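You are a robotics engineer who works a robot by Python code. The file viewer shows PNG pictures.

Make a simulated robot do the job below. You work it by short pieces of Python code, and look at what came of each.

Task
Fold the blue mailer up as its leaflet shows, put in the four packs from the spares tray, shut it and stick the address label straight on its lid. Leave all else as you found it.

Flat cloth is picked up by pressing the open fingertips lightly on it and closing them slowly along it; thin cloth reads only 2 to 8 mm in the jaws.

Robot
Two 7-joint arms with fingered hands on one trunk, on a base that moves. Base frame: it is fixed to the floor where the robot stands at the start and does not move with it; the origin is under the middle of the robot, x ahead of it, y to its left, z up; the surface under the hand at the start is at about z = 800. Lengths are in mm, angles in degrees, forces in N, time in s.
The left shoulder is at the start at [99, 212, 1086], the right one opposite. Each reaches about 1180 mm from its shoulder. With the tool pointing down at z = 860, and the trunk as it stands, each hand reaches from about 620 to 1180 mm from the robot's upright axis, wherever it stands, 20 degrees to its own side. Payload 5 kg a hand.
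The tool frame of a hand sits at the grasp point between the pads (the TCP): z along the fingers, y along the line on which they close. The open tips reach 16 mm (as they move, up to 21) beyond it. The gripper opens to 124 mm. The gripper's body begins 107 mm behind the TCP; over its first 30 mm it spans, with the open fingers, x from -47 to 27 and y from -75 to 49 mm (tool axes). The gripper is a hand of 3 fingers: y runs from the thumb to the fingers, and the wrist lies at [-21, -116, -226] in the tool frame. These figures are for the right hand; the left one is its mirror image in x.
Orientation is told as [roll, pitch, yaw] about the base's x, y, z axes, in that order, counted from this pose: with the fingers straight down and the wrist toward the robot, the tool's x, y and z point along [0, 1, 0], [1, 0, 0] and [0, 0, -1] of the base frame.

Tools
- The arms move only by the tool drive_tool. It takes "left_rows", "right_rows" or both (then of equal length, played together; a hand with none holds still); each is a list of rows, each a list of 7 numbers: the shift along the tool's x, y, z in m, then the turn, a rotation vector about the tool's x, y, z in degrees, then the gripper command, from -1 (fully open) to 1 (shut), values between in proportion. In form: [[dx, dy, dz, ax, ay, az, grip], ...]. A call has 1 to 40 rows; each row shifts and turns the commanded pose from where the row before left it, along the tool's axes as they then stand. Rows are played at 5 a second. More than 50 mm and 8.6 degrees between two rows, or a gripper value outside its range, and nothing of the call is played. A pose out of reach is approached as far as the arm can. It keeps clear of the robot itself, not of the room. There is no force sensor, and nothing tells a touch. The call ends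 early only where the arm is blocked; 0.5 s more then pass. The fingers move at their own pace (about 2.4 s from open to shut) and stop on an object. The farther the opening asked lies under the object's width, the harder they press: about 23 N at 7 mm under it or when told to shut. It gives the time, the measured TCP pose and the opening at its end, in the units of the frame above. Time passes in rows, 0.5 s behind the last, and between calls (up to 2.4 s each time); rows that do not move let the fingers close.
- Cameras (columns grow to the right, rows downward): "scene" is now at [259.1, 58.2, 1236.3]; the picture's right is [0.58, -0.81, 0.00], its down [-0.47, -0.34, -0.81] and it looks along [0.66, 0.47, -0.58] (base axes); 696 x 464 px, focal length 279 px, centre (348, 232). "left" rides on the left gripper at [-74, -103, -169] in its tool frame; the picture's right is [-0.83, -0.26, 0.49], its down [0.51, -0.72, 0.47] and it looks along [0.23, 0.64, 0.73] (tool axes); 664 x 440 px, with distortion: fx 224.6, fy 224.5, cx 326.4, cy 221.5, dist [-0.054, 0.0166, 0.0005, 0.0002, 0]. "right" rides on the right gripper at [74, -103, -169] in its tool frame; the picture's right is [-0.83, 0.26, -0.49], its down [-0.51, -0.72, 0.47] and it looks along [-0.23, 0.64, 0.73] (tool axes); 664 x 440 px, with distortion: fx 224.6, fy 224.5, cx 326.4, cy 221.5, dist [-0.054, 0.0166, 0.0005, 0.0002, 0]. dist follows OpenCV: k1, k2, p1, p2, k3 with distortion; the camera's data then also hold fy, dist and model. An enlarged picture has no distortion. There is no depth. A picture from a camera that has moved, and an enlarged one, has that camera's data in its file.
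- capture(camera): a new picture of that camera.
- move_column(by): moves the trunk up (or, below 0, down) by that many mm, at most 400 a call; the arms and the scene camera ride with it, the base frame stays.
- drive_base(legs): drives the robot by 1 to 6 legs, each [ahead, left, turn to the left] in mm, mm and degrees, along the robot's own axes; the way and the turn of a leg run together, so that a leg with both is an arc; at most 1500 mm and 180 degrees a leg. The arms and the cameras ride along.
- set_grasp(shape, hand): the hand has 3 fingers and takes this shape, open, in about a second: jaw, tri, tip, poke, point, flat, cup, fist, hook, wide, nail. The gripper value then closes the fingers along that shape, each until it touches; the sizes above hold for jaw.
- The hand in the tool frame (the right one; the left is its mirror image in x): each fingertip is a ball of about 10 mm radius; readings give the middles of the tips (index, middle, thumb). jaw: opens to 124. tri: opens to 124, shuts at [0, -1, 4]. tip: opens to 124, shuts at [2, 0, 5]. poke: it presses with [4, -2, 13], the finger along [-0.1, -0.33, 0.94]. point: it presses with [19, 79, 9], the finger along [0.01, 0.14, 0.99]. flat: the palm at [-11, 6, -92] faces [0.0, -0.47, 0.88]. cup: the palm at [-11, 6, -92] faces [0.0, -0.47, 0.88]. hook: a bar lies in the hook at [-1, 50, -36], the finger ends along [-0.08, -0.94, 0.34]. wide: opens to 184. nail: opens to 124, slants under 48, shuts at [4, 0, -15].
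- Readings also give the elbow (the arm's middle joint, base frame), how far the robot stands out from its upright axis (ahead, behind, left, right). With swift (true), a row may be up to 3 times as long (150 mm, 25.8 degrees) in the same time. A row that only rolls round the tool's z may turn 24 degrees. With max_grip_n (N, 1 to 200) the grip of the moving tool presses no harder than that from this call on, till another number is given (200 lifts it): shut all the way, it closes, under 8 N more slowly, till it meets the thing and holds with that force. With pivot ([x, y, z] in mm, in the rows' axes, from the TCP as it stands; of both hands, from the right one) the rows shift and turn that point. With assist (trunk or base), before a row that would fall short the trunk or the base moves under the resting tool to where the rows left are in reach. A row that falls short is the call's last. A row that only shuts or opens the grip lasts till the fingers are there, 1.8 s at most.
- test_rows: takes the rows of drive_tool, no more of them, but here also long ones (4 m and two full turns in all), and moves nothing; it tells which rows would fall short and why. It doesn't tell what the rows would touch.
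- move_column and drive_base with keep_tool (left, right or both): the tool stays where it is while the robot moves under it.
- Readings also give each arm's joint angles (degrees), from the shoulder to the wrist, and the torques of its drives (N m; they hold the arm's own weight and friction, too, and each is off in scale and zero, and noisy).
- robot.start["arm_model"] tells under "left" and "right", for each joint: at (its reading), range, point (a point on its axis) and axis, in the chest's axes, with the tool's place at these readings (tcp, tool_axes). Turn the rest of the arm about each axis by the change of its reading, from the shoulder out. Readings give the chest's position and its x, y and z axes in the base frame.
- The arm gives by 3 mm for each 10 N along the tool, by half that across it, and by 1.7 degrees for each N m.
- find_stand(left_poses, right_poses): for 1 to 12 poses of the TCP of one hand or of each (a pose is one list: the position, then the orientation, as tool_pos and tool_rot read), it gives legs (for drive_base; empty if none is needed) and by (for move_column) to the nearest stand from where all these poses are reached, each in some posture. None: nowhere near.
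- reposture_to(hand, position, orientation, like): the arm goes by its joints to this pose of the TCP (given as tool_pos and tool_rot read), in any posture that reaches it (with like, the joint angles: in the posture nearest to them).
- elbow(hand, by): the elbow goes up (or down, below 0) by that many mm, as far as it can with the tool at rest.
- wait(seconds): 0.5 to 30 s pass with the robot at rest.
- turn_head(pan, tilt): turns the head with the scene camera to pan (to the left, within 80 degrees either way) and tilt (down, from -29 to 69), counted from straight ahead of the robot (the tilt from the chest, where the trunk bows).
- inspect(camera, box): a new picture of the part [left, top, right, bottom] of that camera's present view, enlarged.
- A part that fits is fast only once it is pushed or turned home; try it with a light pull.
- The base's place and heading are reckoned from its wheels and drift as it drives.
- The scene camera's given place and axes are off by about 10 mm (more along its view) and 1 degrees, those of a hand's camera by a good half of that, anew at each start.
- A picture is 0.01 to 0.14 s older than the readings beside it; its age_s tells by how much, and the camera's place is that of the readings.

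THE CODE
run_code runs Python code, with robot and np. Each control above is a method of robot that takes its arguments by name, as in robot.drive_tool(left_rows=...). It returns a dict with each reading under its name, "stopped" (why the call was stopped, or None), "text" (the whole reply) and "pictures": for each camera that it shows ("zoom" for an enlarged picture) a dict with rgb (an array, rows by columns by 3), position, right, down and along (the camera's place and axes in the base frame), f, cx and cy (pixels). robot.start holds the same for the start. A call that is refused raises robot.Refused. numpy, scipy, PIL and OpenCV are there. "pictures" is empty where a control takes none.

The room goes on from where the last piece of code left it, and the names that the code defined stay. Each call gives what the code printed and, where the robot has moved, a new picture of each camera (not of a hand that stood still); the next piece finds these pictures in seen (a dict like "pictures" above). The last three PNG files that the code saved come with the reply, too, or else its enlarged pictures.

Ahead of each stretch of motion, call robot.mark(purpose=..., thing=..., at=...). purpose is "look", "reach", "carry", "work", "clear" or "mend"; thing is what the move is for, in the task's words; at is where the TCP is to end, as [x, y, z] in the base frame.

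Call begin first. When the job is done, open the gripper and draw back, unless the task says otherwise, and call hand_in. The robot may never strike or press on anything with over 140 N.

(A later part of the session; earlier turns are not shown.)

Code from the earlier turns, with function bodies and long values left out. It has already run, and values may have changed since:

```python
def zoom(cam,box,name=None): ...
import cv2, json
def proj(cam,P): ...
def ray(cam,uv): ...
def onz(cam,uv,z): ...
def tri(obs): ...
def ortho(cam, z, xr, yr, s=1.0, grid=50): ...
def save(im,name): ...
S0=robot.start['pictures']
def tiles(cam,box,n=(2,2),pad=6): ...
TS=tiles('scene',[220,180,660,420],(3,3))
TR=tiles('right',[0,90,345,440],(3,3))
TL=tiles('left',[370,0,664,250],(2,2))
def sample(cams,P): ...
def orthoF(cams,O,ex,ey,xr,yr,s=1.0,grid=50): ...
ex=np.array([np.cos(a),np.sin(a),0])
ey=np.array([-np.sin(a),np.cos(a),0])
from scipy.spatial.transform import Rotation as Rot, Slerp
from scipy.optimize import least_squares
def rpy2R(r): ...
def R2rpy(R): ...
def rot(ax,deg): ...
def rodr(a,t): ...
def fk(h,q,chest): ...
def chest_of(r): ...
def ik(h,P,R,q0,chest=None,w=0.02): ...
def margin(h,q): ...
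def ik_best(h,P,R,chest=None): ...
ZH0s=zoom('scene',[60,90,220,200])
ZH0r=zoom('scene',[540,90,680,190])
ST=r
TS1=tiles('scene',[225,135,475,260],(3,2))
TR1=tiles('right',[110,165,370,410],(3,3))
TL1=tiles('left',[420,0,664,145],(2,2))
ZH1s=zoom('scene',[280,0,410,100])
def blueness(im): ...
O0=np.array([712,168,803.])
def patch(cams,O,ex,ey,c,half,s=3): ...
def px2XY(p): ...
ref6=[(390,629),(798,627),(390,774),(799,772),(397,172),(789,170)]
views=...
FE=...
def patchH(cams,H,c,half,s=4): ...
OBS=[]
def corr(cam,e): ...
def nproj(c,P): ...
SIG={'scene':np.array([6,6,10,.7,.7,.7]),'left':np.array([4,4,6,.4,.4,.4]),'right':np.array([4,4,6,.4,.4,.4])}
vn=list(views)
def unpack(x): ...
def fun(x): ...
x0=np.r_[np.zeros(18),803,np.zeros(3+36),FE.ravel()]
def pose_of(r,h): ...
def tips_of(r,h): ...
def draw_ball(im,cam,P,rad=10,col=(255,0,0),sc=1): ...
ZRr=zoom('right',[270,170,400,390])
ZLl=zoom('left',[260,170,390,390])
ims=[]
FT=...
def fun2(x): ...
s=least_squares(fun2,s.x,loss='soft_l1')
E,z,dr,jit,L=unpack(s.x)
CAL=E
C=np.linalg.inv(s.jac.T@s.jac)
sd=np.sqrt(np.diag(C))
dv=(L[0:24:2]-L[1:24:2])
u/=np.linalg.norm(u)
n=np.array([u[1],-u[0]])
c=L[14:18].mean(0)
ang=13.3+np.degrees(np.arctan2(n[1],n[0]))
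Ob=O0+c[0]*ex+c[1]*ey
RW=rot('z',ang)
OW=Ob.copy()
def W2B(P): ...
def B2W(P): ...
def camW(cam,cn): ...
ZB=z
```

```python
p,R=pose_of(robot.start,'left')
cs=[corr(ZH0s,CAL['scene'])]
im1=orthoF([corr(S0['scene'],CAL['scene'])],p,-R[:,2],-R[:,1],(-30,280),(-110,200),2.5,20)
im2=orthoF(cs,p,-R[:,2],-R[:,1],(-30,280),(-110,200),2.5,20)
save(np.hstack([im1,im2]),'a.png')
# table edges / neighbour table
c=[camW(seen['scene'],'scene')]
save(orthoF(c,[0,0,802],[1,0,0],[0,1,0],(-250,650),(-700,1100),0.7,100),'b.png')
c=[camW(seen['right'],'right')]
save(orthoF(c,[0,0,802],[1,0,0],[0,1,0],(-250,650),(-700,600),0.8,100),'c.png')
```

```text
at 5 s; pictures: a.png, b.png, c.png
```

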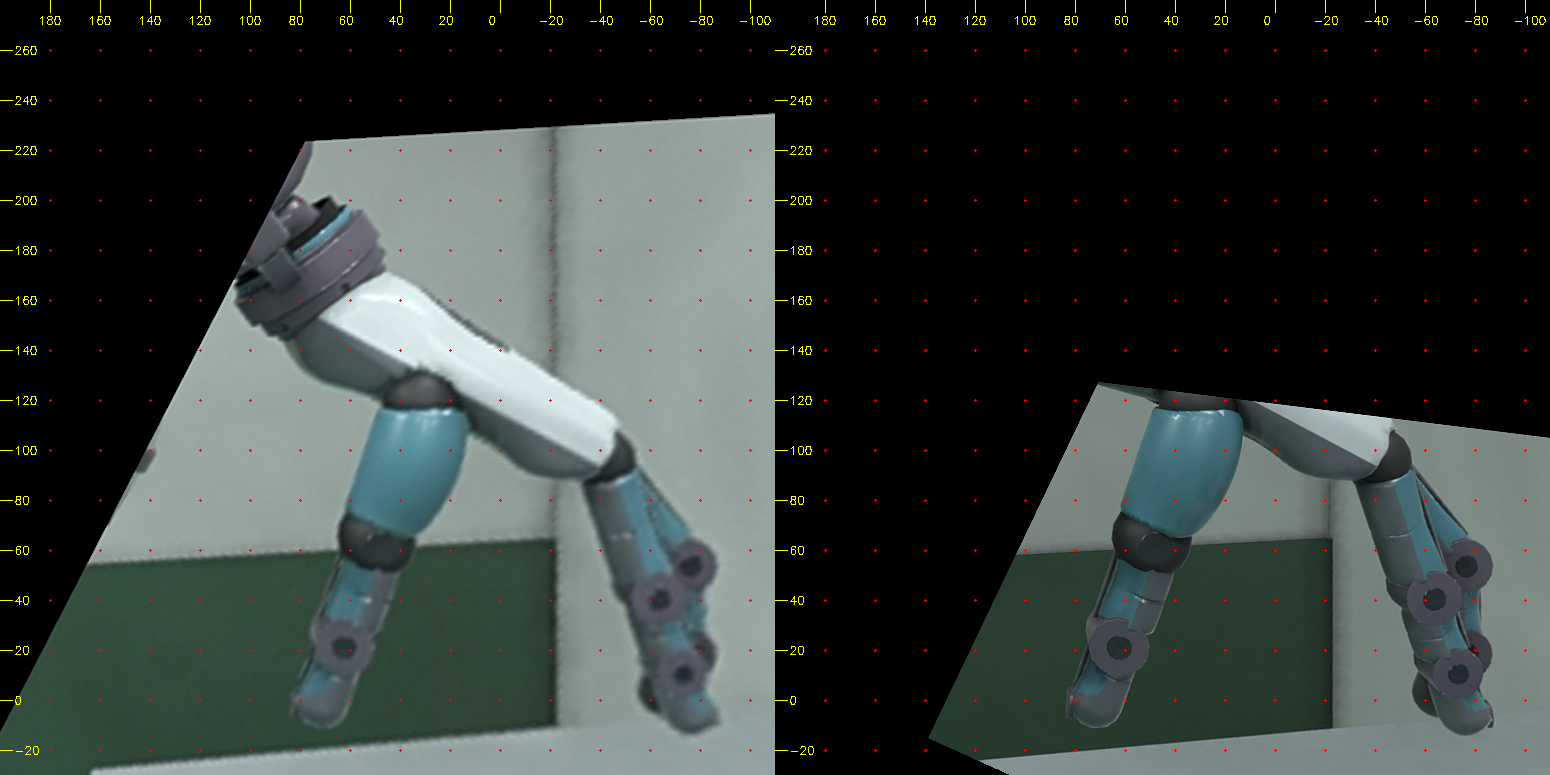

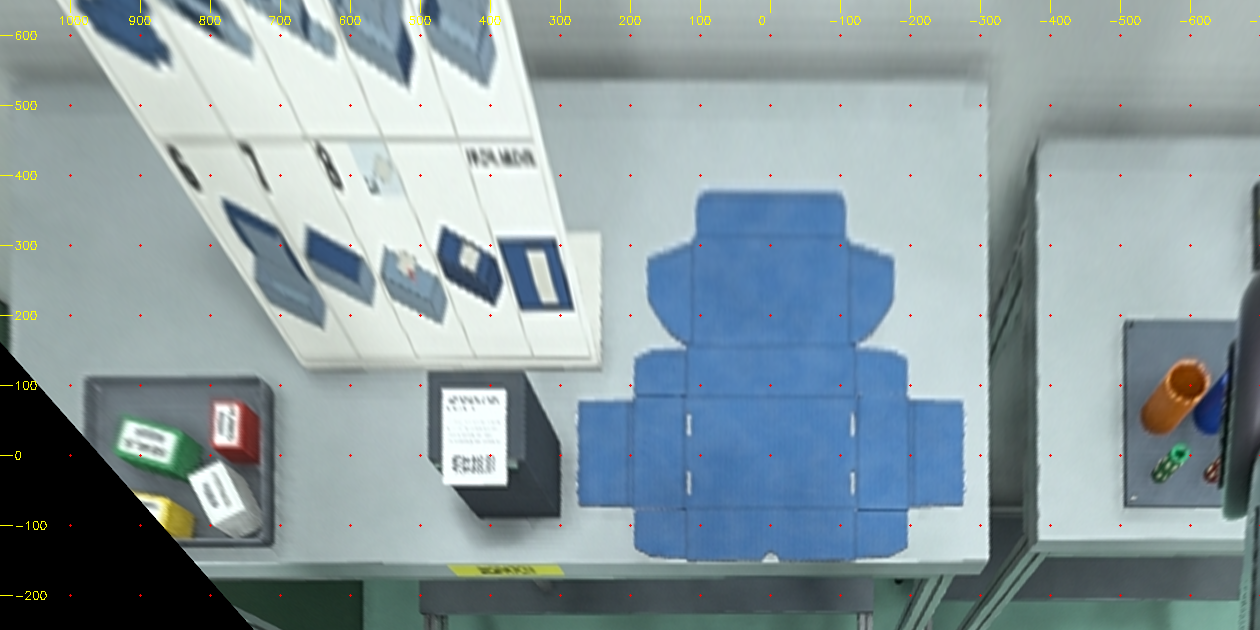

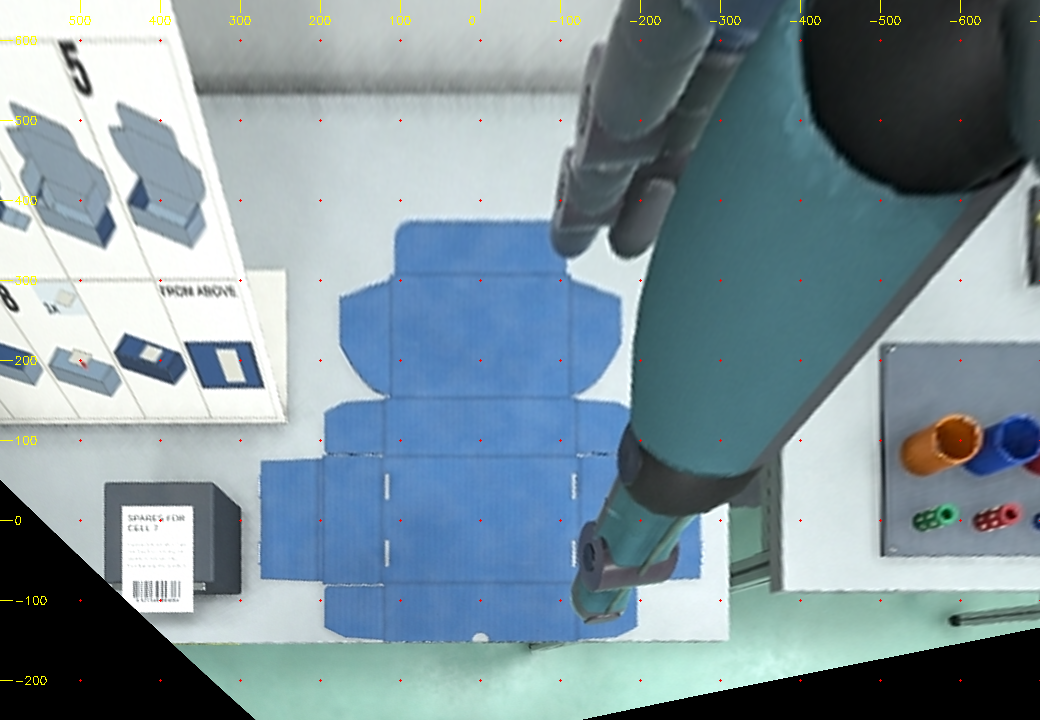

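```python
from scipy.interpolate import PchipInterpolator
from scipy.spatial.transform import RotationSpline
TH=2.9; ZT=ZB-TH; TEDGE=-153.0
def V(*a): return np.array(a,float)
def mir(P): return [(x,-y) for x,y in P]
def arc(cx,cy,r,a0,a1,n=5): return [(cx+r*np.cos(t),cy+r*np.sin(t)) for t in np.radians(np.linspace(a0,a1,n))]
PAN={}  # name: parent, hinge point, hinge axis (fold up = positive), outline
PAN['base']=(None,None,None,[(-78.7,-123.2),(78.7,-123.2),(78.7,123.2),(-78.7,123.2)])
PAN['F']=('base',(-78.7,0),(0,1,0),[(-78.7,-120.3),(-78.7,120.3),(-151.5,120.3)]+arc(-151.5,0,10.5,90,-90,7)+[(-151.5,-120.3)])
PAN['B']=('base',(78.7,0),(0,-1,0),[(78.7,-120.3),(151.2,-120.3),(151.2,120.3),(78.7,120.3)])
PAN['lid']=('B',(151.2,0),(0,-1,0),[(151.2,-112.3),(305,-112.3),(305,112.3),(151.2,112.3)])
tk=[(305,107.5)]+arc(351.3,87.5,20,90,0)
PAN['tuck']=('lid',(305,0),(0,-1,0),tk+mir(tk)[::-1])
ear=[(82,120.3),(149,120.3),(146,170),(134,194.3),(86,194.3),(82,190)]
fl=[(153.5,112.3),(298,112.3),(276,175.7),(218,175.7),(197,164),(181,154),(169,144),(160,133),(155,122)]
for sd,sg in [('L',1),('R',-1)]:
    m=(lambda P,sg=sg:[(x,sg*y) for x,y in P]); ax=(sg,0,0)
    PAN['eB'+sd]=('B',(0,sg*120.3),ax,m(ear)); PAN['eF'+sd]=('F',(0,sg*120.3),ax,m([(-x,y) for x,y in ear]))
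    PAN['fl'+sd]=('lid',(0,sg*112.3),ax,m(fl))
    PAN['o'+sd]=('base',(0,sg*123.2),ax,m([(-80.3,123.2),(80.3,123.2),(80.3,196),(-80.3,196)]))
    PAN['s'+sd]=('o'+sd,(0,sg*196),ax,m([(-76.3,196),(76.3,196),(76,202.6),(-76,202.6)]))
    PAN['i'+sd]=('s'+sd,(0,sg*202.6),ax,m([(-76,202.6),(76,202.6),(73,273.3),(57,273.3),(55,276.3),(28,276.3),(26,273.3),(-26,273.3),(-28,276.3),(-55,276.3),(-57,273.3),(-73,273.3)]))
def frames(st):
    # st: x,y,yaw,(pitch about the table edge, dz), angles ; panel mid-plane z=0
    R=rot('z',st.get('yaw',0)); p=V(st['x'],st['y'],ZT+TH/2+st.get('dz',0))
    if st.get('roll',0): R=R@rot('x',st['roll'])
    if st.get('pit',0): R=R@rot('y',st['pit'])
    if st.get('see',0):
        Rs=rot('y',-st['see']); c=V(TEDGE,0,ZT); p=c+Rs@(p-c); R=Rs@R
    Fm={'base':(R,p)}
    for n,(par,hp,ax,_) in PAN.items():
        if par is None: continue
        Rp,pp=Fm[par]; Rh=rot(ax,st.get(n,0)); c=V(hp[0],hp[1],0)
        Fm[n]=(Rp@Rh,pp+Rp@(c-Rh@c))
    return Fm
def bp(st,n,x,y,z=0):
    R,p=frames(st)[n]; return R@V(x,y,z)+p
def outline(st,n,z=TH/2,Fm=None):
    R,p=(Fm or frames(st))[n]; o=np.array(PAN[n][3]); return np.c_[o,np.full(len(o),z)]@R.T+p
def overlay(cam,st,sc=1,col=(255,60,60),im=None,only=None):
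    if im is None:
        im=cam['rgb'].copy()
        if sc!=1: im=cv2.resize(im,None,fx=sc,fy=sc,interpolation=cv2.INTER_CUBIC)
    Fm=frames(st)
    for n in (only or PAN):
        o=outline(st,n,0,Fm); o=np.vstack([o,o[:1]])
        pts=np.vstack([np.linspace(a,b,8) for a,b in zip(o[:-1],o[1:])]); uv=proj(cam,pts)*sc-0.5
        for a,b in zip(uv[:-1],uv[1:]):
            if np.abs(np.r_[a,b]).max()<4000: cv2.line(im,tuple(np.int32(a*16)),tuple(np.int32(b*16)),col,1,cv2.LINE_AA,4)
    return im
def dist_poly(P,R,p,o):
    q=(P-p)@R; o=np.array(o); a=o; b=np.roll(o,-1,0); ab=b-a
    t=np.clip(((q[:,None,:2]-a)*ab).sum(-1)/(ab*ab).sum(-1),0,1); d=np.linalg.norm(q[:,None,:2]-(a+t[...,None]*ab),axis=-1).min(1)
    y=q[:,1:2]; x=q[:,0:1]
    with np.errstate(all='ignore'): ins=(((a[:,1]>y)!=(b[:,1]>y))&(x<a[:,0]+(y-a[:,1])*ab[:,0]/ab[:,1])).sum(1)%2==1
    d[ins]=0
    return np.hypot(d,q[:,2])-TH/2
def tips_for(g):  # right-hand jaw model, g -1..1 (refined from readings later)
    t=(g+1)/2; bump=4*t*(1-t)
    return np.array([[8.5,71-61*t,4.5+4.5*bump],[-16,72-62*t,5+4*bump],[0,-72+61*t,2+2*t+4*bump]])
def hand_spheres(h,g=-1,tips=None):
    if tips is None: T=tips_for(g)
    else:
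        T=np.array(tips,float).copy()
        if h=='left': T[:,0]*=-1
    ch={'idx':([(9,42,-97),(9,60,-40),(9,68,-10),(9,71,4)],[11,11,10.5,10]),'mid':([(-16,45,-100),(-16,80,-55),(-16,82,-20),(-16,72,5)],[11,11,10.5,10]),'thb':([(8,-30,-122),(5,-40,-90),(3,-49,-61),(1,-62,-21),(0,-71,2)],[17,21,16,13,11])}
    S=[];N=[]
    for k,(nm,(pts,rr)) in enumerate(ch.items()):
        pts=np.array(pts,float); a=pts[-1]-pts[0]; b=T[k]-pts[0]
        Rr=Rot.align_vectors([b],[a])[0].as_matrix(); pts=pts[0]+(pts-pts[0])@Rr.T*np.linalg.norm(b)/np.linalg.norm(a)
        for i in range(len(pts)-1):
            for t in np.linspace(0,1,4,endpoint=False): S.append(np.r_[pts[i]*(1-t)+pts[i+1]*t,rr[i]*(1-t)+rr[i+1]*t]); N.append(nm)
        S.append(np.r_[pts[-1],rr[-1]]); N.append(nm+'tip')
    for t in np.linspace(0,1,6):
        for x in (-19,-5,9): S.append([x,28-88*t,-108-47*t,19+4*t]); N.append('palm')
    for c,r_,nm in [((-15,-78,-175),38,'flange'),((-21,-97,-200),42,'flange'),((-21,-116,-226),55,'wrist'),((74,-103,-169),24,'cam'),((45,-95,-172),20,'cam')]: S.append(list(c)+[r_]); N.append(nm)
    S=np.array(S,float)
    if h=='left': S[:,0]*=-1
    return S,np.array(N)
def dbox(P,lo,hi):
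    d=np.maximum(np.array(lo)-P,P-np.array(hi)); return np.linalg.norm(np.maximum(d,0),axis=1)+np.minimum(d.max(1),0)
ENV={'table':([-153,-311,ZT-32],[535,1090,ZT]),'disp':([-93,298,ZT],[45,432,880]),'label':([-125,325,868],[20,405,880]),'leaf':([120,240,ZT],[310,670,1110]),'tab2':([-100,-1500,600],[520,-385,790])}
def handW(h,p,R,g=-1,tips=None):
    S,N=hand_spheres(h,g,tips); return S[:,:3]@R.T+p,S[:,3],N
def clear(h,p,R,g,st,tips=None,thr=8,other=None,skip=()):
    P,r_,N=handW(h,p,R,g,tips); out=[]
    ds={n:dbox(P,*b)-r_ for n,b in ENV.items()}
    if st is not None:
        Fm=frames(st)
        for n in PAN: ds[n]=dist_poly(P,*Fm[n],PAN[n][3])-r_
    if other is not None:
        P2,r2,_=other; ds['otherhand']=(np.linalg.norm(P[:,None]-P2,axis=-1)-r2).min(1)-r_
    for n,d in ds.items():
        if n in skip: continue
        if d.min()<thr: out.append(f"{N[d.argmin()]}-{n}:{d.min():.1f}")
    return out
# ---- motion
CMD={}; GR={'left':-1.0,'right':-1.0}; LAST=ST
def meas(h,r=None):
    p,R=pose_of(r or LAST,h); return B2W(p),RW.T@R
def sync(h): CMD[h]=meas(h)
sync('left'); sync('right')
def ang(Ra,Rb): return np.degrees(np.linalg.norm(Rot.from_matrix(Ra.T@Rb).as_rotvec()))
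def path(h,wps,v=35,w=7,ease=True,n=None,start=None):
    p0,R0_,g0=start or (CMD[h][0],CMD[h][1],GR[h])
    W=[(p0,R0_,g0)]
    for q in wps: W.append((np.array(q[0],float),q[1] if q[1] is not None else W[-1][1],q[2] if len(q)>2 and q[2] is not None else W[-1][2]))
    ts=[0]
    for a,b in zip(W[:-1],W[1:]): ts.append(ts[-1]+max(np.linalg.norm(b[0]-a[0])/v,ang(a[1],b[1])/w,1e-3))
    ts=np.array(ts); fp=PchipInterpolator(ts,np.array([q[0] for q in W])); fg=PchipInterpolator(ts,[q[2] for q in W])
    qs=Rot.from_matrix(np.array([q[1] for q in W])).as_quat()
    for i in range(1,len(qs)):
        if qs[i]@qs[i-1]<0: qs[i]*=-1
    fq=PchipInterpolator(ts,qs)
    tt=np.linspace(0,ts[-1],400); P=fp(tt); Q=Rot.from_quat(fq(tt))
    ds=np.maximum(np.linalg.norm(np.diff(P,axis=0),axis=1)/v,np.degrees((Q[:-1].inv()*Q[1:]).magnitude())/w)+1e-6; s=np.r_[0,np.cumsum(ds)]
    N=n or int(np.ceil(s[-1]+(1.5 if ease else 0)))
    N=max(N,1); wgt=np.ones(N)
    if ease and N>=4: wgt[0]=wgt[-1]=0.45; wgt[1]=wgt[-2]=0.85
    u=np.interp(np.cumsum(wgt)/wgt.sum()*s[-1],s,tt)
    return [(fp(t),Rot.from_quat(fq(t)).as_matrix(),float(np.clip(fg(t),-1,1))) for t in u]
def rows_of(h,poses,start=None):
    p,R=start or CMD[h]; rows=[]
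    for q,Q,g in poses:
        rows.append([float(a) for a in np.r_[R.T@(q-p)/1000,Rot.from_matrix(R.T@Q).as_rotvec(degrees=True),g]]); p,R=q,Q
    return rows
def pad(L,Rr):
    if L and Rr:
        n=max(len(L),len(Rr)); L=L+[L[-1]]*(n-len(L)); Rr=Rr+[Rr[-1]]*(n-len(Rr))
    return L,Rr
def test(L=None,R=None):
    L,R=pad(L,R); kw={}
    if L: kw['left_rows']=rows_of('left',L[:40])
    if R: kw['right_rows']=rows_of('right',R[:40])
    print(robot.test_rows(**kw)['text'])
def report(hs=('left','right')):
    for h in hs:
        p,R=meas(h); print(h,'W',p.round(1),'err',(p-CMD[h][0]).round(1),'aerr',round(ang(R,CMD[h][1]),1),'open',LAST[h+'_opening'],'tips',LAST[h+'_fingertips'],'\n   q',LAST[h+'_joint angles'],'tq',LAST[h+'_joint torques'],'elb',B2W(LAST[h+'_elbow']).round())
def go(L=None,R=None,**kw0):
    global LAST
    L,R=pad(L,R); n=len(L or R)
    for i in range(0,n,40):
        kw=dict(kw0)
        if L: kw['left_rows']=rows_of('left',L[i:i+40])
        if R: kw['right_rows']=rows_of('right',R[i:i+40])
        LAST=robot.drive_tool(**kw)
        for h,Pp in (('left',L),('right',R)):
            if Pp: q=Pp[i:i+40][-1]; CMD[h]=(q[0],q[1]); GR[h]=q[2]
        if LAST['stopped']: print('STOPPED',LAST['stopped'],LAST['text'][:600]); break
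    print('t',LAST['t']); report([h for h,Pp in (('left',L),('right',R)) if Pp])
    return not LAST['stopped']
def mark(purpose,thing,p): robot.mark(purpose=purpose,thing=thing,at=[round(float(a),1) for a in W2B(p)])
def tipsW(h): return B2W(tips_of(LAST,h))
def zW(cam,box): return camW(zoom(cam,box),cam)
def cap(cam): return camW(robot.capture(camera=cam)['pictures'][cam],cam)
def chestW():
    cp,cR=chest_of(LAST); return B2W(cp),RW.T@cR
def ikpath(h,poses,step=3):
    q=np.array(LAST[h+'_joint angles']); ch=chestW()
    for i,(p,R,g) in enumerate(poses):
        q,e=ik(h,p,R,q,ch)
        if i%step==0 or i==len(poses)-1: print(i,q.round(),'e',round(e,1),'m',round(margin(h,q)),'elb',fk(h,q,ch)[2][3].round())
BX={'x':0,'y':0}
save(overlay(zW('scene',[225,135,475,260]),BX),'a.png')
print(meas('left'),meas('right'),chestW())
```

```text
(array([-405.64,  630.16, 1132.5 ]), array([[-0.,  1.,  0.],
       [ 1.,  0., -0.],
       [-0.,  0., -1.]])) (array([ -89.26,    3.71, 1178.2 ]), array([[-0.,  1.,  0.],
       [ 1.,  0., -0.],
       [-0.,  0., -1.]])) (array([-793.5 ,  -21.28, 1189.9 ]), array([[ 0.85, -0.  ,  0.52],
       [ 0.  ,  1.  ,  0.  ],
       [-0.52,  0.  ,  0.85]]))
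at 5 s; pictures: a.png
```

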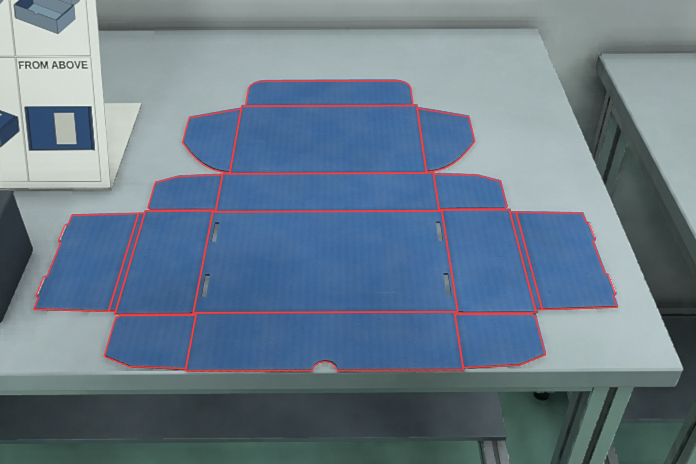

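```python
def Rw(r,p,y): return rpy2R([r,p,y])
def fork(th,yaw=0,tilt=0):
    # right hand: fingers beneath a sheet at angle th; yaw about the sheet normal (toward pointing ahead), tilt: tips lean to the sheet
    t=np.radians(th); er=V(np.cos(t),0,np.sin(t)); n=V(-np.sin(t),0,np.cos(t))
    R=np.stack([er,-n,V(0,1,0)],1)
    return rot(n,-yaw)@R@rot('x',tilt)
def at_tip(h,R,P,g,k):
    T=tips_for(g)[k].copy()
    if h=='left': T[0]*=-1
    return np.array(P,float)-R@T
gR=0.0
Rf=fork(15,22,0); print(Rf, R2rpy(Rf))
pw=at_tip('right',Rf,V(25,-262,872),gR,0)
PR=path('right',[(V(-90,-170,1120),Rw(45,8,0),-0.6),(pw+V(-10,-20,50),Slerp([0,1],Rot.from_matrix([Rw(45,8,0),Rf]))(0.85).as_matrix(),gR),(pw,Rf,gR)],v=35,w=7)
RL=Rw(-12,0,0); gL=-0.1
PL=path('left',[(V(-170,260,1010),Rw(-8,0,0),-0.5),(V(-30,50,880),RL,gL),(V(-22,40,845),RL,gL)],n=len(PR))
print(len(PR)); ikpath('right',PR); ikpath('left',PL)
for a,b in zip(PL,PR):
    c=clear('left',*a,BX,thr=25,other=handW('right',*b))+clear('right',*b,BX,thr=25)
    if c: print(c)
test(PL,PR)
for nm,th,thh,yw in [('ins',18,15,22),('mid',60,50,10),('end',115,72,0)]:
    Rr=fork(thh,yw,0); st={'x':-110,'y':-25,'B':th}
    p=at_tip('right',Rr,bp(st,'lid',188,-98,-11.5),gR,0)
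    q,e=ik('right',p,Rr,np.array([80,20,-20,50,80,-70,70.]),chestW()); print(nm,q.round(),e,clear('right',p,Rr,gR,st))
```

```text
[[ 0.9   0.26  0.36]
 [-0.37  0.    0.93]
 [ 0.24 -0.97  0.1 ]] [112.  75.   0.]
22
0 [ 109.   18.  -45.  101.   46. -114.   55.] e 0.0 m 1 elb [-317. -353. 1106.]
3 [  97.   26.  -30.  107.   54. -104.   56.] e 0.0 m 11 elb [-364. -426. 1025.]
6 [ 83.  31. -15. 107.  64. -95.  57.] e 0.0 m 20 elb [-427. -468.  948.]
9 [ 76.  31.  -6. 101.  72. -94.  62.] e 0.0 m 21 elb [-462. -477.  910.]
12 [ 71.  30.  -2.  95.  74. -93.  73.] e 0.0 m 22 elb [-480. -473.  887.]
15 [ 68.  29.   2.  91.  74. -92.  86.] e 0.0 m 23 elb [-494. -462.  866.]
18 [ 65.  26.   4.  88.  72. -90. 100.] e 0.0 m 25 elb [-509. -444.  841.]
21 [ 61.  22.   5.  88.  70. -86. 111.] e 0.0 m 29 elb [-527. -411.  810.]
0 [  24.   65.   58.  116.   78. -106.    5.] e 0.0 m 9 elb [-783.  637. 1003.]
3 [ 25.  70.  45. 122.  79. -97.  18.] e 0.0 m 18 elb [-771.  648. 1034.]
6 [ 25.  82.  29. 125.  80. -80.  33.] e 0.0 m 19 elb [-754.  667. 1126.]
9 [  9. 105.  27. 125.  80. -55.  51.] e 0.0 m 19 elb [-696.  648. 1297.]
12 [ -8. 121.  34. 122.  74. -43.  69.] e 0.0 m 22 elb [-589.  589. 1368.]
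15 [-20. 134.  40. 115.  68. -39.  82.] e 0.0 m 13 elb [-489.  519. 1378.]
18 [-30. 145.  45. 105.  64. -36.  91.] e 0.0 m 2 elb [-408.  445. 1350.]
21 [-46. 146.  58.  98.  57. -42.  89.] e 0.0 m 1 elb [-370.  434. 1250.]
['midtip-table:20.6', 'midtip-base:17.7', 'thbtip-F:24.2', 'mid-table:22.9']
every row is in reach
left fingertips at the last pose, as now bent (base frame): [[756.0, 201.0, 840.0], [751.0, 225.0, 834.0], [614.0, 178.0, 840.0]]
right fingertips at the last pose, as now bent (base frame): [[805.0, -92.0, 842.0], [782.0, -87.0, 835.0], [761.0, -101.0, 978.0]]
ins [ 65.  21. -15.  82.  71. -68. 115.] 0.012935572209566095 ['mid-table:-22.5', 'midtip-B:6.3', 'midtip-lid:-0.6', 'palm-eBR:-15.5', 'idx-flR:0.4']
mid [ 58.  23. -10.  91.  79. -59.  79.] 0.008303714485884588 ['midtip-B:3.7', 'midtip-lid:-3.6', 'palm-eBR:-1.2', 'idx-flR:-0.1']
end [ 46.  24.  -4. 105.  81. -56.  56.] 0.008019262121657919 ['mid-B:-1.7', 'mid-lid:-10.4', 'mid-eBR:-0.0', 'mid-flR:-7.8']
at 5 s; pictures: scene
```

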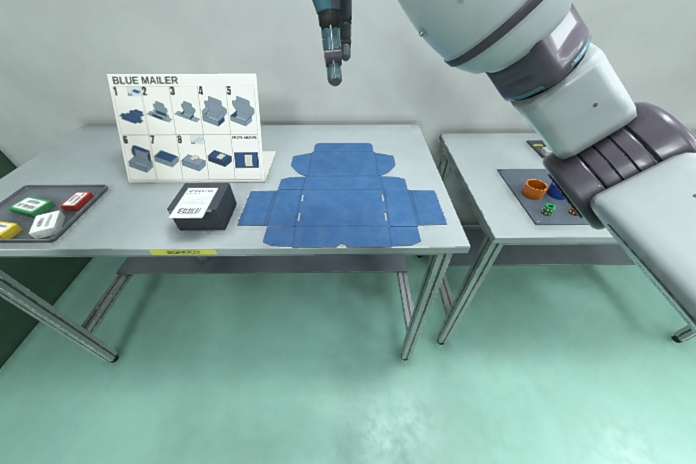

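```python
Rf=fork(15,14,0)
pw=at_tip('right',Rf,V(35,-270,880),gR,0)
PR=path('right',[(V(-90,-170,1120),Rw(45,8,0),-0.6),(pw+V(-10,-15,45),Slerp([0,1],Rot.from_matrix([Rw(45,8,0),Rf]))(0.85).as_matrix(),gR),(pw,Rf,gR)],v=35,w=7)
PL=path('left',[(V(-170,260,1010),Rw(-8,0,0),-0.5),(V(-30,50,880),RL,gL),(V(-22,40,845),RL,gL)],n=len(PR))
mark('reach','blue mailer',PL[-1][0])
go(PL,PR)
print(tipsW('left'),tipsW('right'),LAST['chest position'])
```

```text
t 9.8
left W [-23.7  37.8 842.8] err [-1.7 -2.2 -2.2] aerr 0.5 open 68.0 tips [[-8.5, 43.7, 4.7], [15.7, 43.7, 5.5], [-0.1, -44.5, 3.9]] 
   q [-45.8, 145.9, 58.3, 99.0, 57.1, -42.7, 89.2] tq [54.15, 3.14, 18.78, -1.81, -0.78, 0.65, 0.3] elb [-370.  436. 1246.]
right W [  13.3 -274.6  914.3] err [-1.2  2.1 -2.1] aerr 0.2 open 62.1 tips [[8.2, 40.9, 4.5], [-15.4, 41.3, 5.0], [-0.3, -41.3, 4.1]] 
   q [68.0, 36.5, -14.2, 80.1, 89.4, -77.6, 106.1] tq [52.53, 14.02, 11.19, 15.18, 0.86, 1.14, -0.45] elb [-511. -512.  886.]
[[ 20.05  28.72 839.71]
 [ 19.91  52.25 833.98]
 [-68.19  36.69 839.24]] [[  32.6  -272.09  877.14]
 [  10.7  -265.87  870.88]
 [   3.27 -270.66  954.39]] [-51.5, -37.3, 1187.0]
at 10 s; pictures: scene, right, left
```

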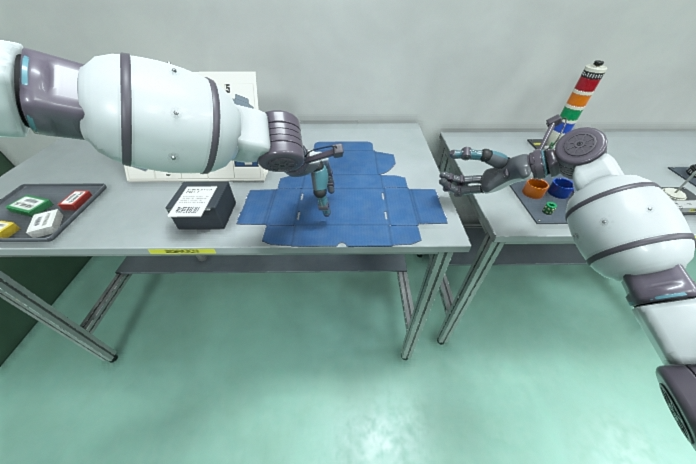

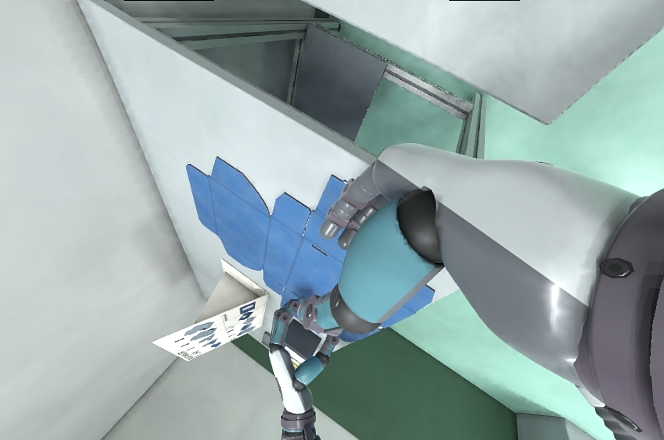

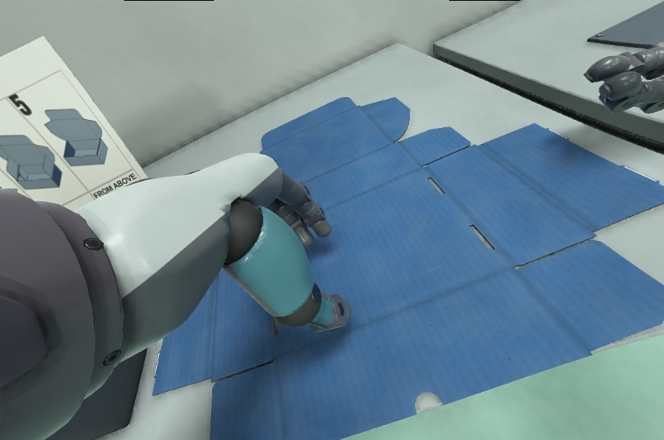

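```python
TL2=tiles('left',[150,90,664,440],(3,2)); TR2=tiles('right',[170,140,400,340],(2,2))
save(overlay(zW('left',[330,90,664,420]),BX),'a.png')
save(overlay(zW('right',[170,140,400,340]),BX),'b.png')
save(orthoF([camW(t,'left') for t in TL2],[0,0,ZB],[1,0,0],[0,1,0],(-170,390),(-300,300),1.8,50),'c.png')
```

```text
at 10 s; pictures: a.png, b.png, c.png
```

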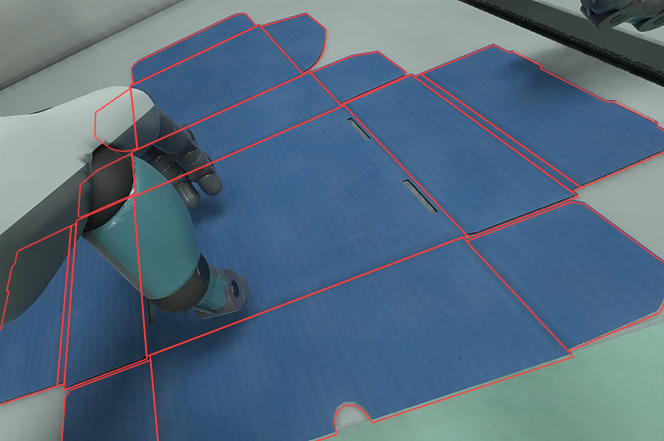

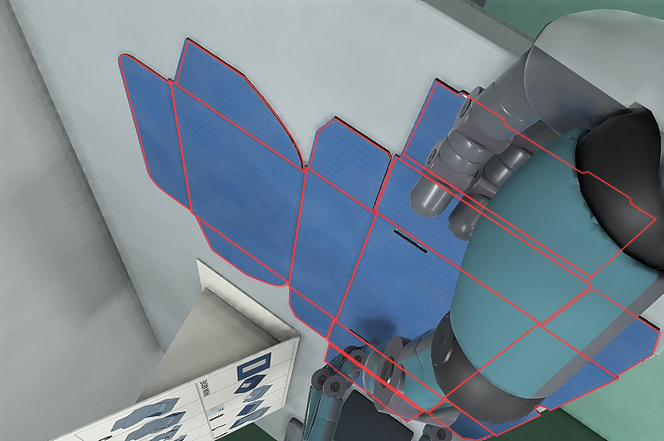

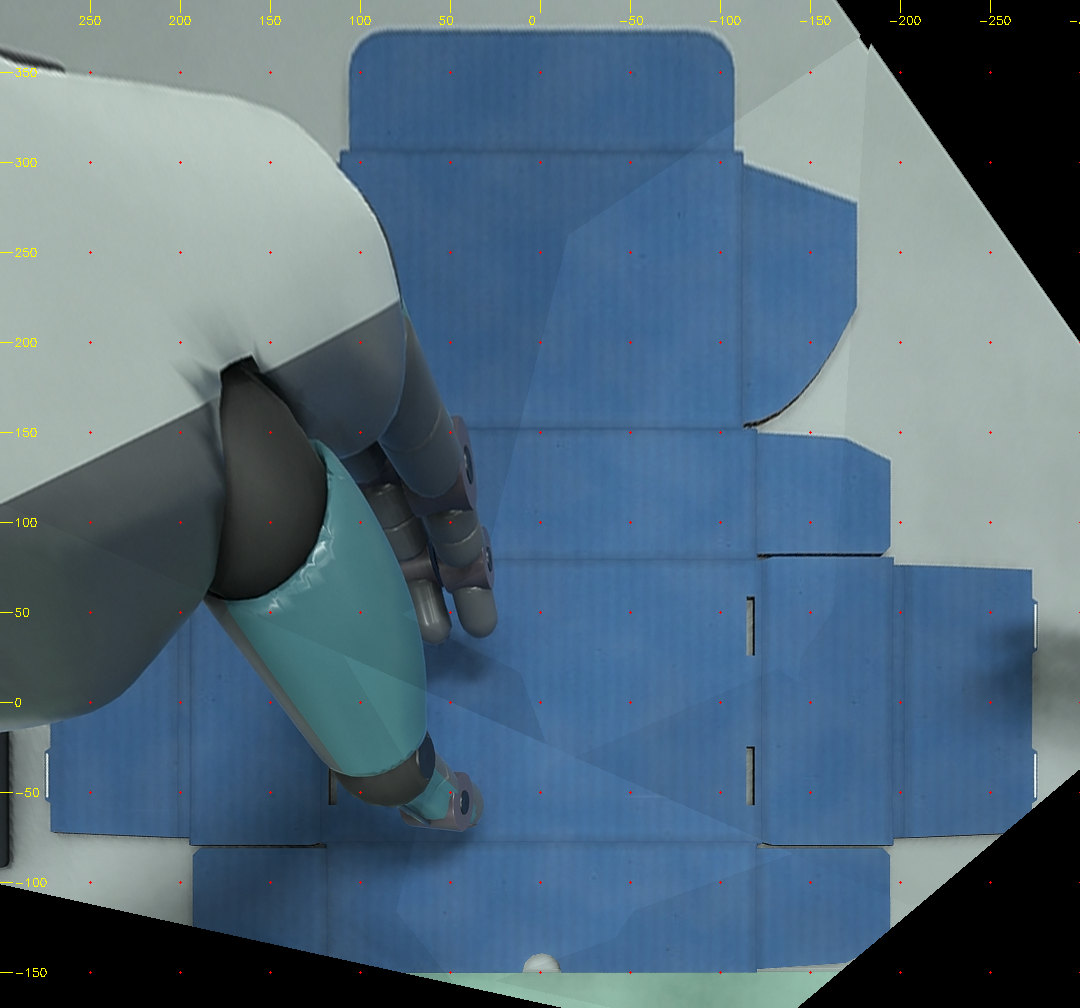

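```python
RL=rot('y',-2.5)@Rw(-12,0,0)
TLh=np.array(LAST['left_fingertips'])
pm=V(22,53,815.0)  # middle tip centre
pL=pm-RL@TLh[1]
print(pL, pL+TLh@RL.T)
mark('reach','blue mailer',pL)
go(path('left',[(pL+V(0,0,3),RL,gL),(pL,RL,gL)],v=7))
print(tipsW('left'))
```

```text
[-22.04  38.79 821.73] [[ 21.75  29.5  820.81]
 [ 22.    53.   815.  ]
 [-66.33  37.88 816.  ]]
t 11.1
left W [-23.3  39.  820.5] err [-1.2  0.3 -1.2] aerr 0.4 open 68.1 tips [[-8.5, 43.7, 4.7], [15.7, 43.7, 5.5], [-0.1, -44.5, 3.9]] 
   q [-48.4, 145.8, 58.3, 99.3, 49.8, -42.4, 93.8] tq [51.06, 3.4, 18.28, -0.13, -0.33, 0.4, 0.24] elb [-368.  433. 1230.]
[[ 20.52  29.89 819.32]
 [ 20.67  53.42 813.59]
 [-67.6   38.01 815.  ]]
at 11 s; pictures: scene, left
```

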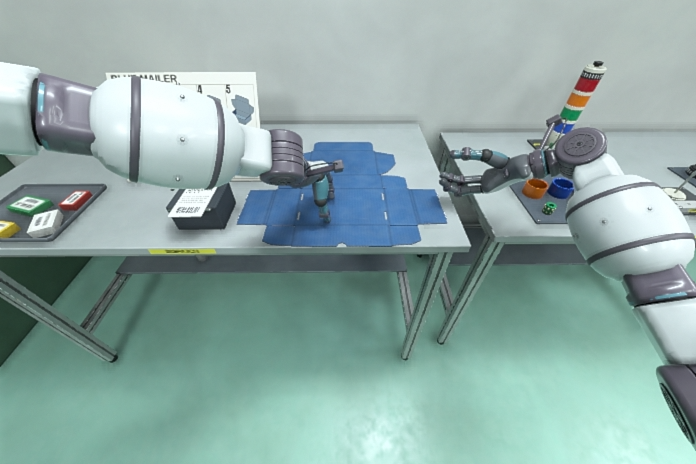

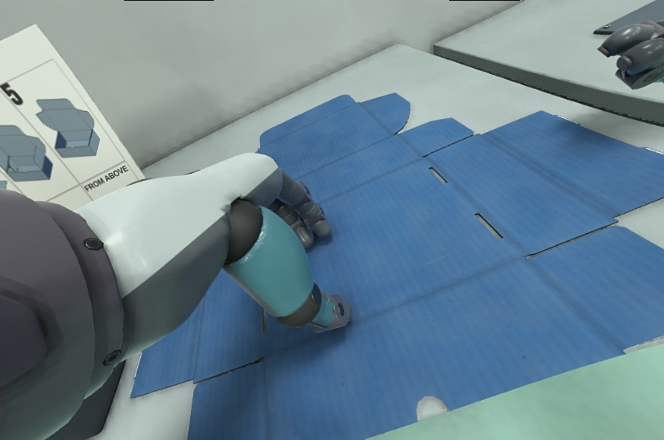

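```python
pL=pL+V(0,0,-3)
mark('work','blue mailer',pL)
go([(pL,RL,gL),(pL,RL,gL)])
print(tipsW('left'))
save(overlay(zW('left',[260,170,400,350]),BX),'a.png')
```

```text
t 11.7
left W [-22.7  38.4 821.5] err [-0.7 -0.4  2.8] aerr 0.6 open 68.1 tips [[-8.5, 43.7, 4.7], [15.2, 42.8, 3.3], [-0.4, -45.9, 3.9]] 
   q [-48.4, 146.0, 58.3, 98.9, 50.1, -42.3, 93.5] tq [46.8, 3.72, 15.01, 0.05, -0.29, 0.32, 0.24] elb [-364.  435. 1230.]
[[ 21.07  29.18 820.13]
 [ 20.26  52.68 816.71]
 [-68.45  37.16 816.16]]
at 12 s; pictures: scene, a.png
```

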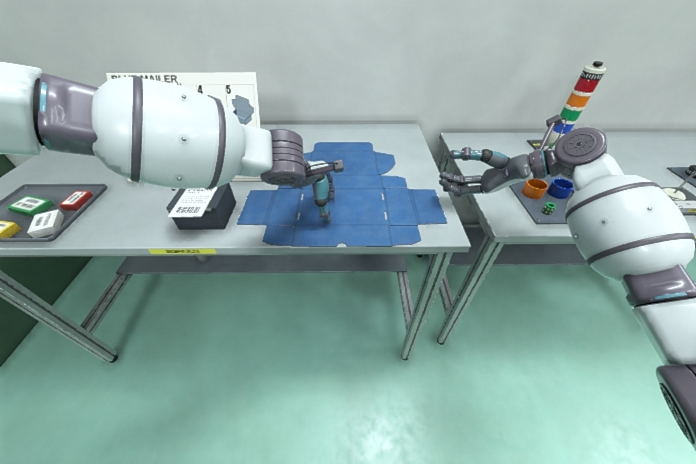

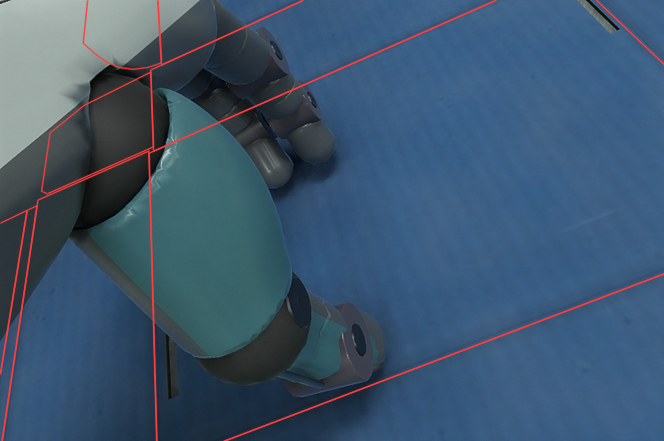

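```python
pL2=pL+V(-110,-25,0)
PL=path('left',[(pL2,RL,gL)],v=12)
ikpath('left',PL); test(PL)
mark('work','blue mailer',pL2)
go(PL)
print(tipsW('left'))
BX={'x':-110,'y':-25}
save(overlay(zW('scene',[225,135,485,308]),BX),'a.png')
save(overlay(zW('left',[130,80,664,440]),BX),'b.png')
```

```text
0 [-49. 146.  59. 100.  48. -43.  95.] e 0.0 m 1 elb [-369.  438. 1227.]
3 [-49. 144.  59. 105.  45. -46.  98.] e 0.0 m 3 elb [-375.  447. 1225.]
6 [-49. 143.  59. 110.  42. -49. 102.] e 0.0 m 4 elb [-380.  455. 1224.]
9 [-49. 142.  60. 115.  40. -53. 105.] e 0.0 m 5 elb [-383.  460. 1222.]
10 [-49. 142.  60. 116.  39. -53. 106.] e 0.0 m 5 elb [-383.  461. 1221.]
every row is in reach
left fingertips at the last pose, as now bent (base frame): [[628.0, 146.0, 815.0], [622.0, 168.0, 811.0], [539.0, 133.0, 810.0]]
t 14.4
left W [-130.9   14.5  820. ] err [1.1 0.7 1.3] aerr 0.7 open 70.6 tips [[-8.5, 43.7, 4.7], [14.9, 45.8, 5.0], [-0.4, -45.9, 3.9]] 
   q [-49.1, 142.3, 59.8, 115.9, 38.9, -53.8, 105.8] tq [41.16, 3.25, 14.09, 3.83, 0.55, 0.52, 0.29] elb [-383.  459. 1218.]
[[ -87.08    5.36  819.4 ]
 [ -84.79   28.22  814.51]
 [-176.54   13.18  813.86]]
at 15 s; pictures: scene, left, a.png, b.png
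```

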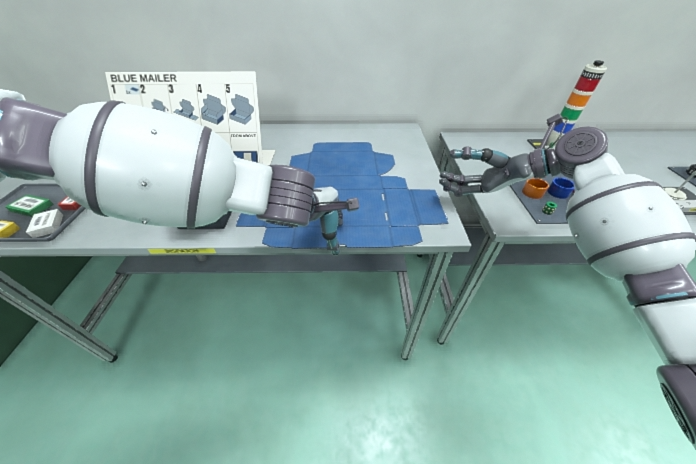

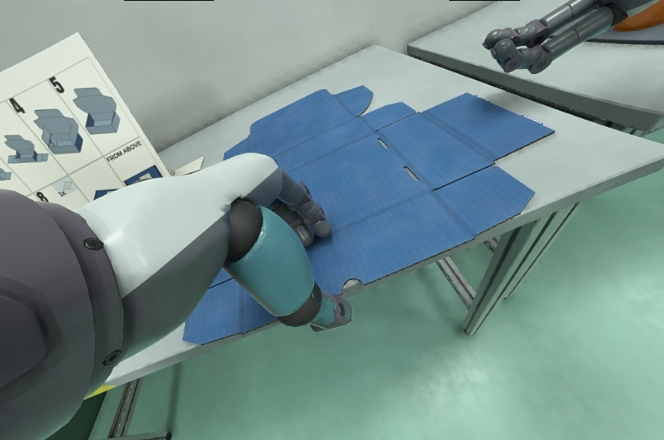

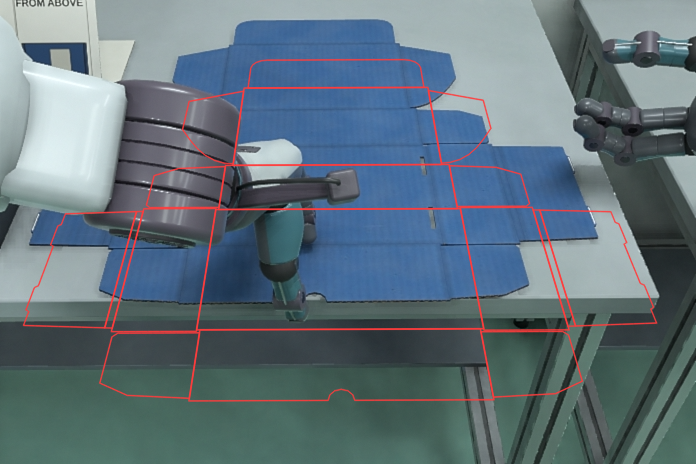

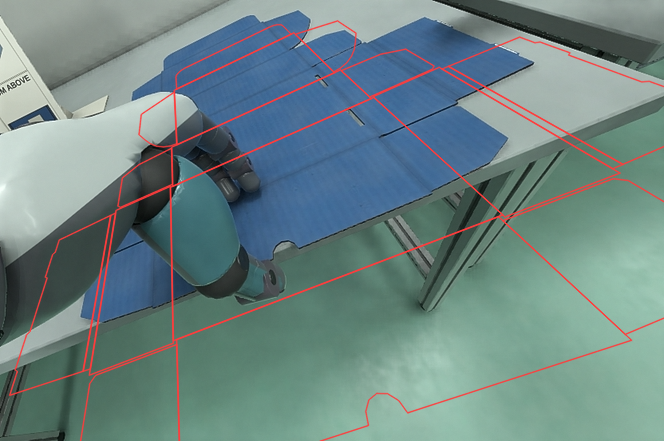

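```python
BX={'x':0,'y':0}
TL3=[camW(t,'left') for t in tiles('left',[170,70,600,360],(3,2))]
save(orthoF(TL3,[0,0,ZB],[1,0,0],[0,1,0],(-180,200),(-300,200),2.4,50),'a.png')
save(overlay(zW('scene',[300,135,470,260]),BX),'b.png')
z1=zW('right',[240,270,360,400]); save(z1['rgb'],'c.png')
```

```text
at 15 s; pictures: a.png, b.png, c.png
```

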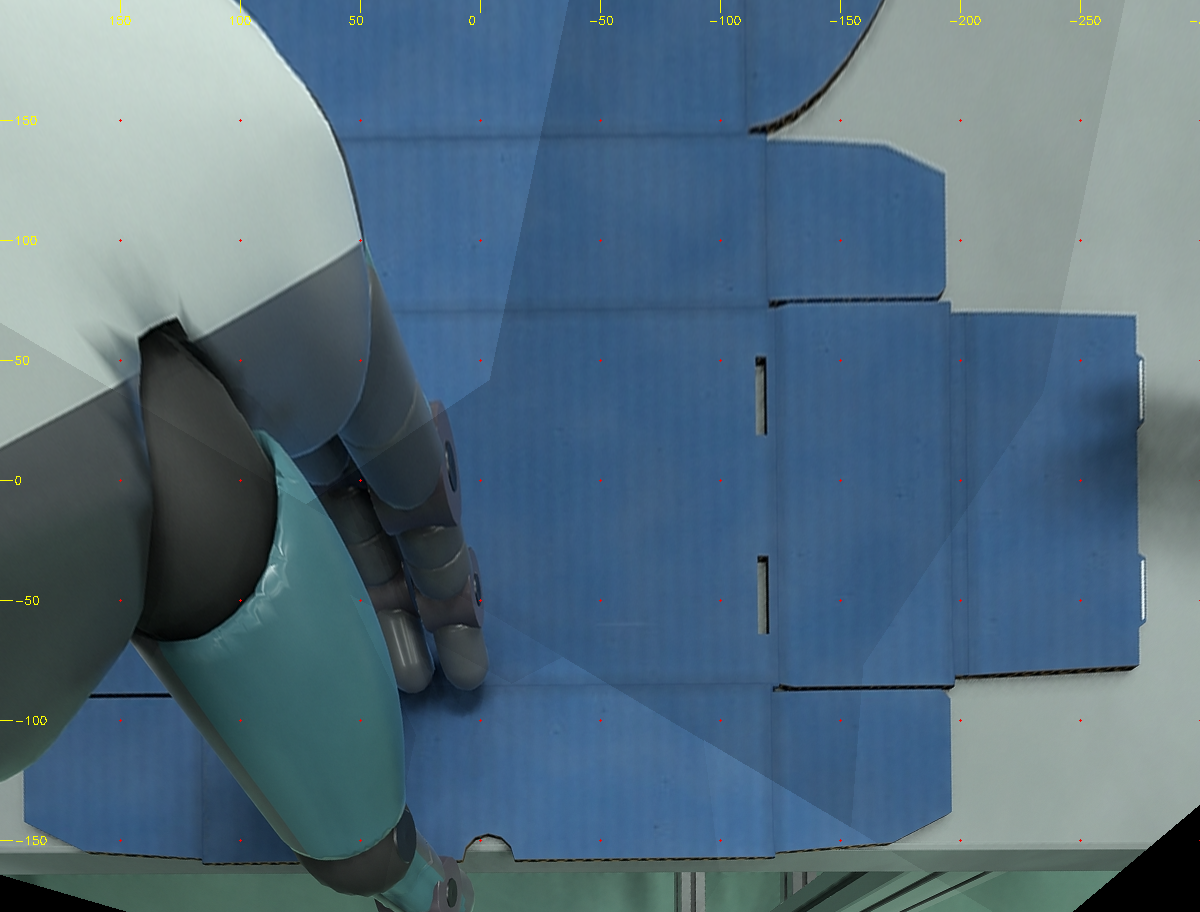

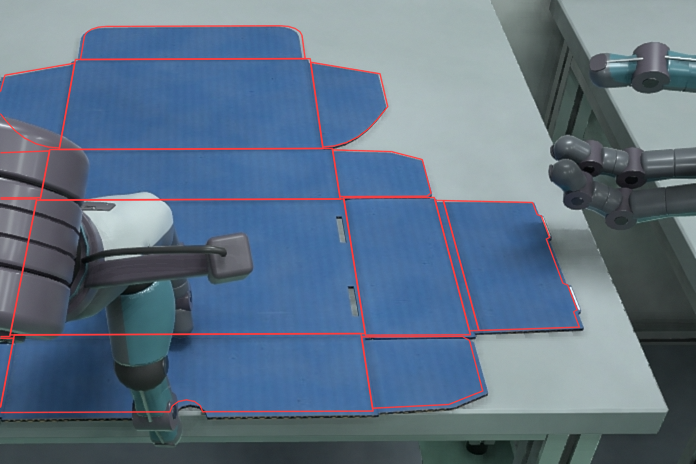

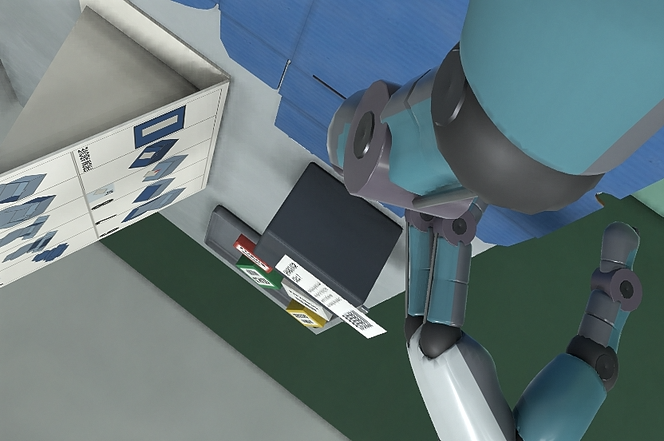

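```python
qn=np.array(LAST['left_joint angles']); ch=chestW()
qd=np.array([70,30,30,100,-30,-80,-40.])
for nm,P,R in [('hold0',[-29,20,821],Rw(12,0,0)),('hold1',[-132,0,821],Rw(12,0,0)),('see',[-132,0,826],rot('y',-18)@Rw(12,0,0)),('tilt',[-110,20,821],Rw(-25,-25,0)),('ears',[-110,140,840],Rw(-45,0,0)),('wing0',[-175,300,790],Rw(0,-25,-90)),('wing1',[-110,120,860],Rw(0,0,-90)),('packs',[-50,820,830],Rw(0,0,40)),('label',[-115,365,875],Rw(0,-85,0)),('label2',[-115,365,875],Rw(0,-85,0)@rot('z',180))]:
    for q0_ in (qn,qd):
        q=q0_.copy(); p0,Rr0,_,_=fk('left',q,ch); sl=Slerp([0,1],Rot.from_matrix([Rr0,R]))
        for t in np.linspace(0,1,9)[1:]: q,e=ik('left',p0*(1-t)+V(*P)*t,sl(t).as_matrix(),q,ch)
        print(nm,q.round(),round(e,1),'m',round(margin('left',q)),fk('left',q,ch)[2][3].round())
```

```text
hold0 [-65. 146.  83. 101.  42. -71.  72.] 32.4 m 1 [-365.  430. 1121.]
hold0 [ 62. -22.  -3.  95. -32. -89.  -7.] 0.0 m 1 [-520.   10.  810.]
hold1 [-65. 146.  82. 113.  41. -82.  81.] 20.8 m 1 [-365.  430. 1120.]
hold1 [ 51. -22. -11. 110. -34. -95.  -6.] 0.0 m 1 [-593.    5.  770.]
see [-65. 146.  75. 120.  21. -86.  93.] 18.7 m 1 [-366.  430. 1116.]
see [ 41. -22. -14. 117. -36. -75.  -3.] 0.0 m 1 [-670.    3.  745.]
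tilt [-65. 133.  67. 119.  -4. -49. 123.] 0.0 m 1 [-433.  520. 1121.]
tilt [ 41. -22.   8. 119.  14. -69. -12.] 0.0 m 1 [-669.   16.  739.]
ears [-49. 121.  54. 109.  47.  -8. 100.] 0.0 m 17 [-506.  585. 1195.]
ears [  63.  -22.   37.  109.   19. -106.   -8.] 0.0 m 1 [-515.   32.  804.]
wing0 [-43. 125.  35.  84.   5.  59.  58.] 0.0 m 22 [-491.  572. 1223.]
wing0 [  58.   22.   12.   84.   84. -114.  -74.] 0.0 m 1 [-553.  381.  795.]
wing1 [-54. 134.  73.  91. 126. -53. -60.] 0.0 m 12 [-420.  510. 1191.]
wing1 [  71.   13.   -9.   91.   60. -114.  -57.] 0.0 m 1 [-451.  294.  837.]
packs [-49. 116.  53.  53.  88. -38.  37.] 0.0 m 17 [-546.  610. 1191.]
packs [ 88.  25.  47.  53. -18. -71. -15.] 0.0 m 44 [-414.  418.  958.]
label [-65. 118.  43. 106. -69. -94. 147.] 0.0 m 1 [-536.  601. 1119.]
label [ 25.  28.   1. 106.  40.  25. -14.] 0.0 m 38 [-791.  415.  750.]
label2 [-15. 146.  -3. 123. 163.  37. 159.] 14.2 m 1 [-465.  460. 1417.]
label2 [  49.   64.  -27.  123.   31.  -63. -132.] 0.0 m 21 [-680.  611.  966.]
at 15 s; pictures: none, as the robot has not moved
```

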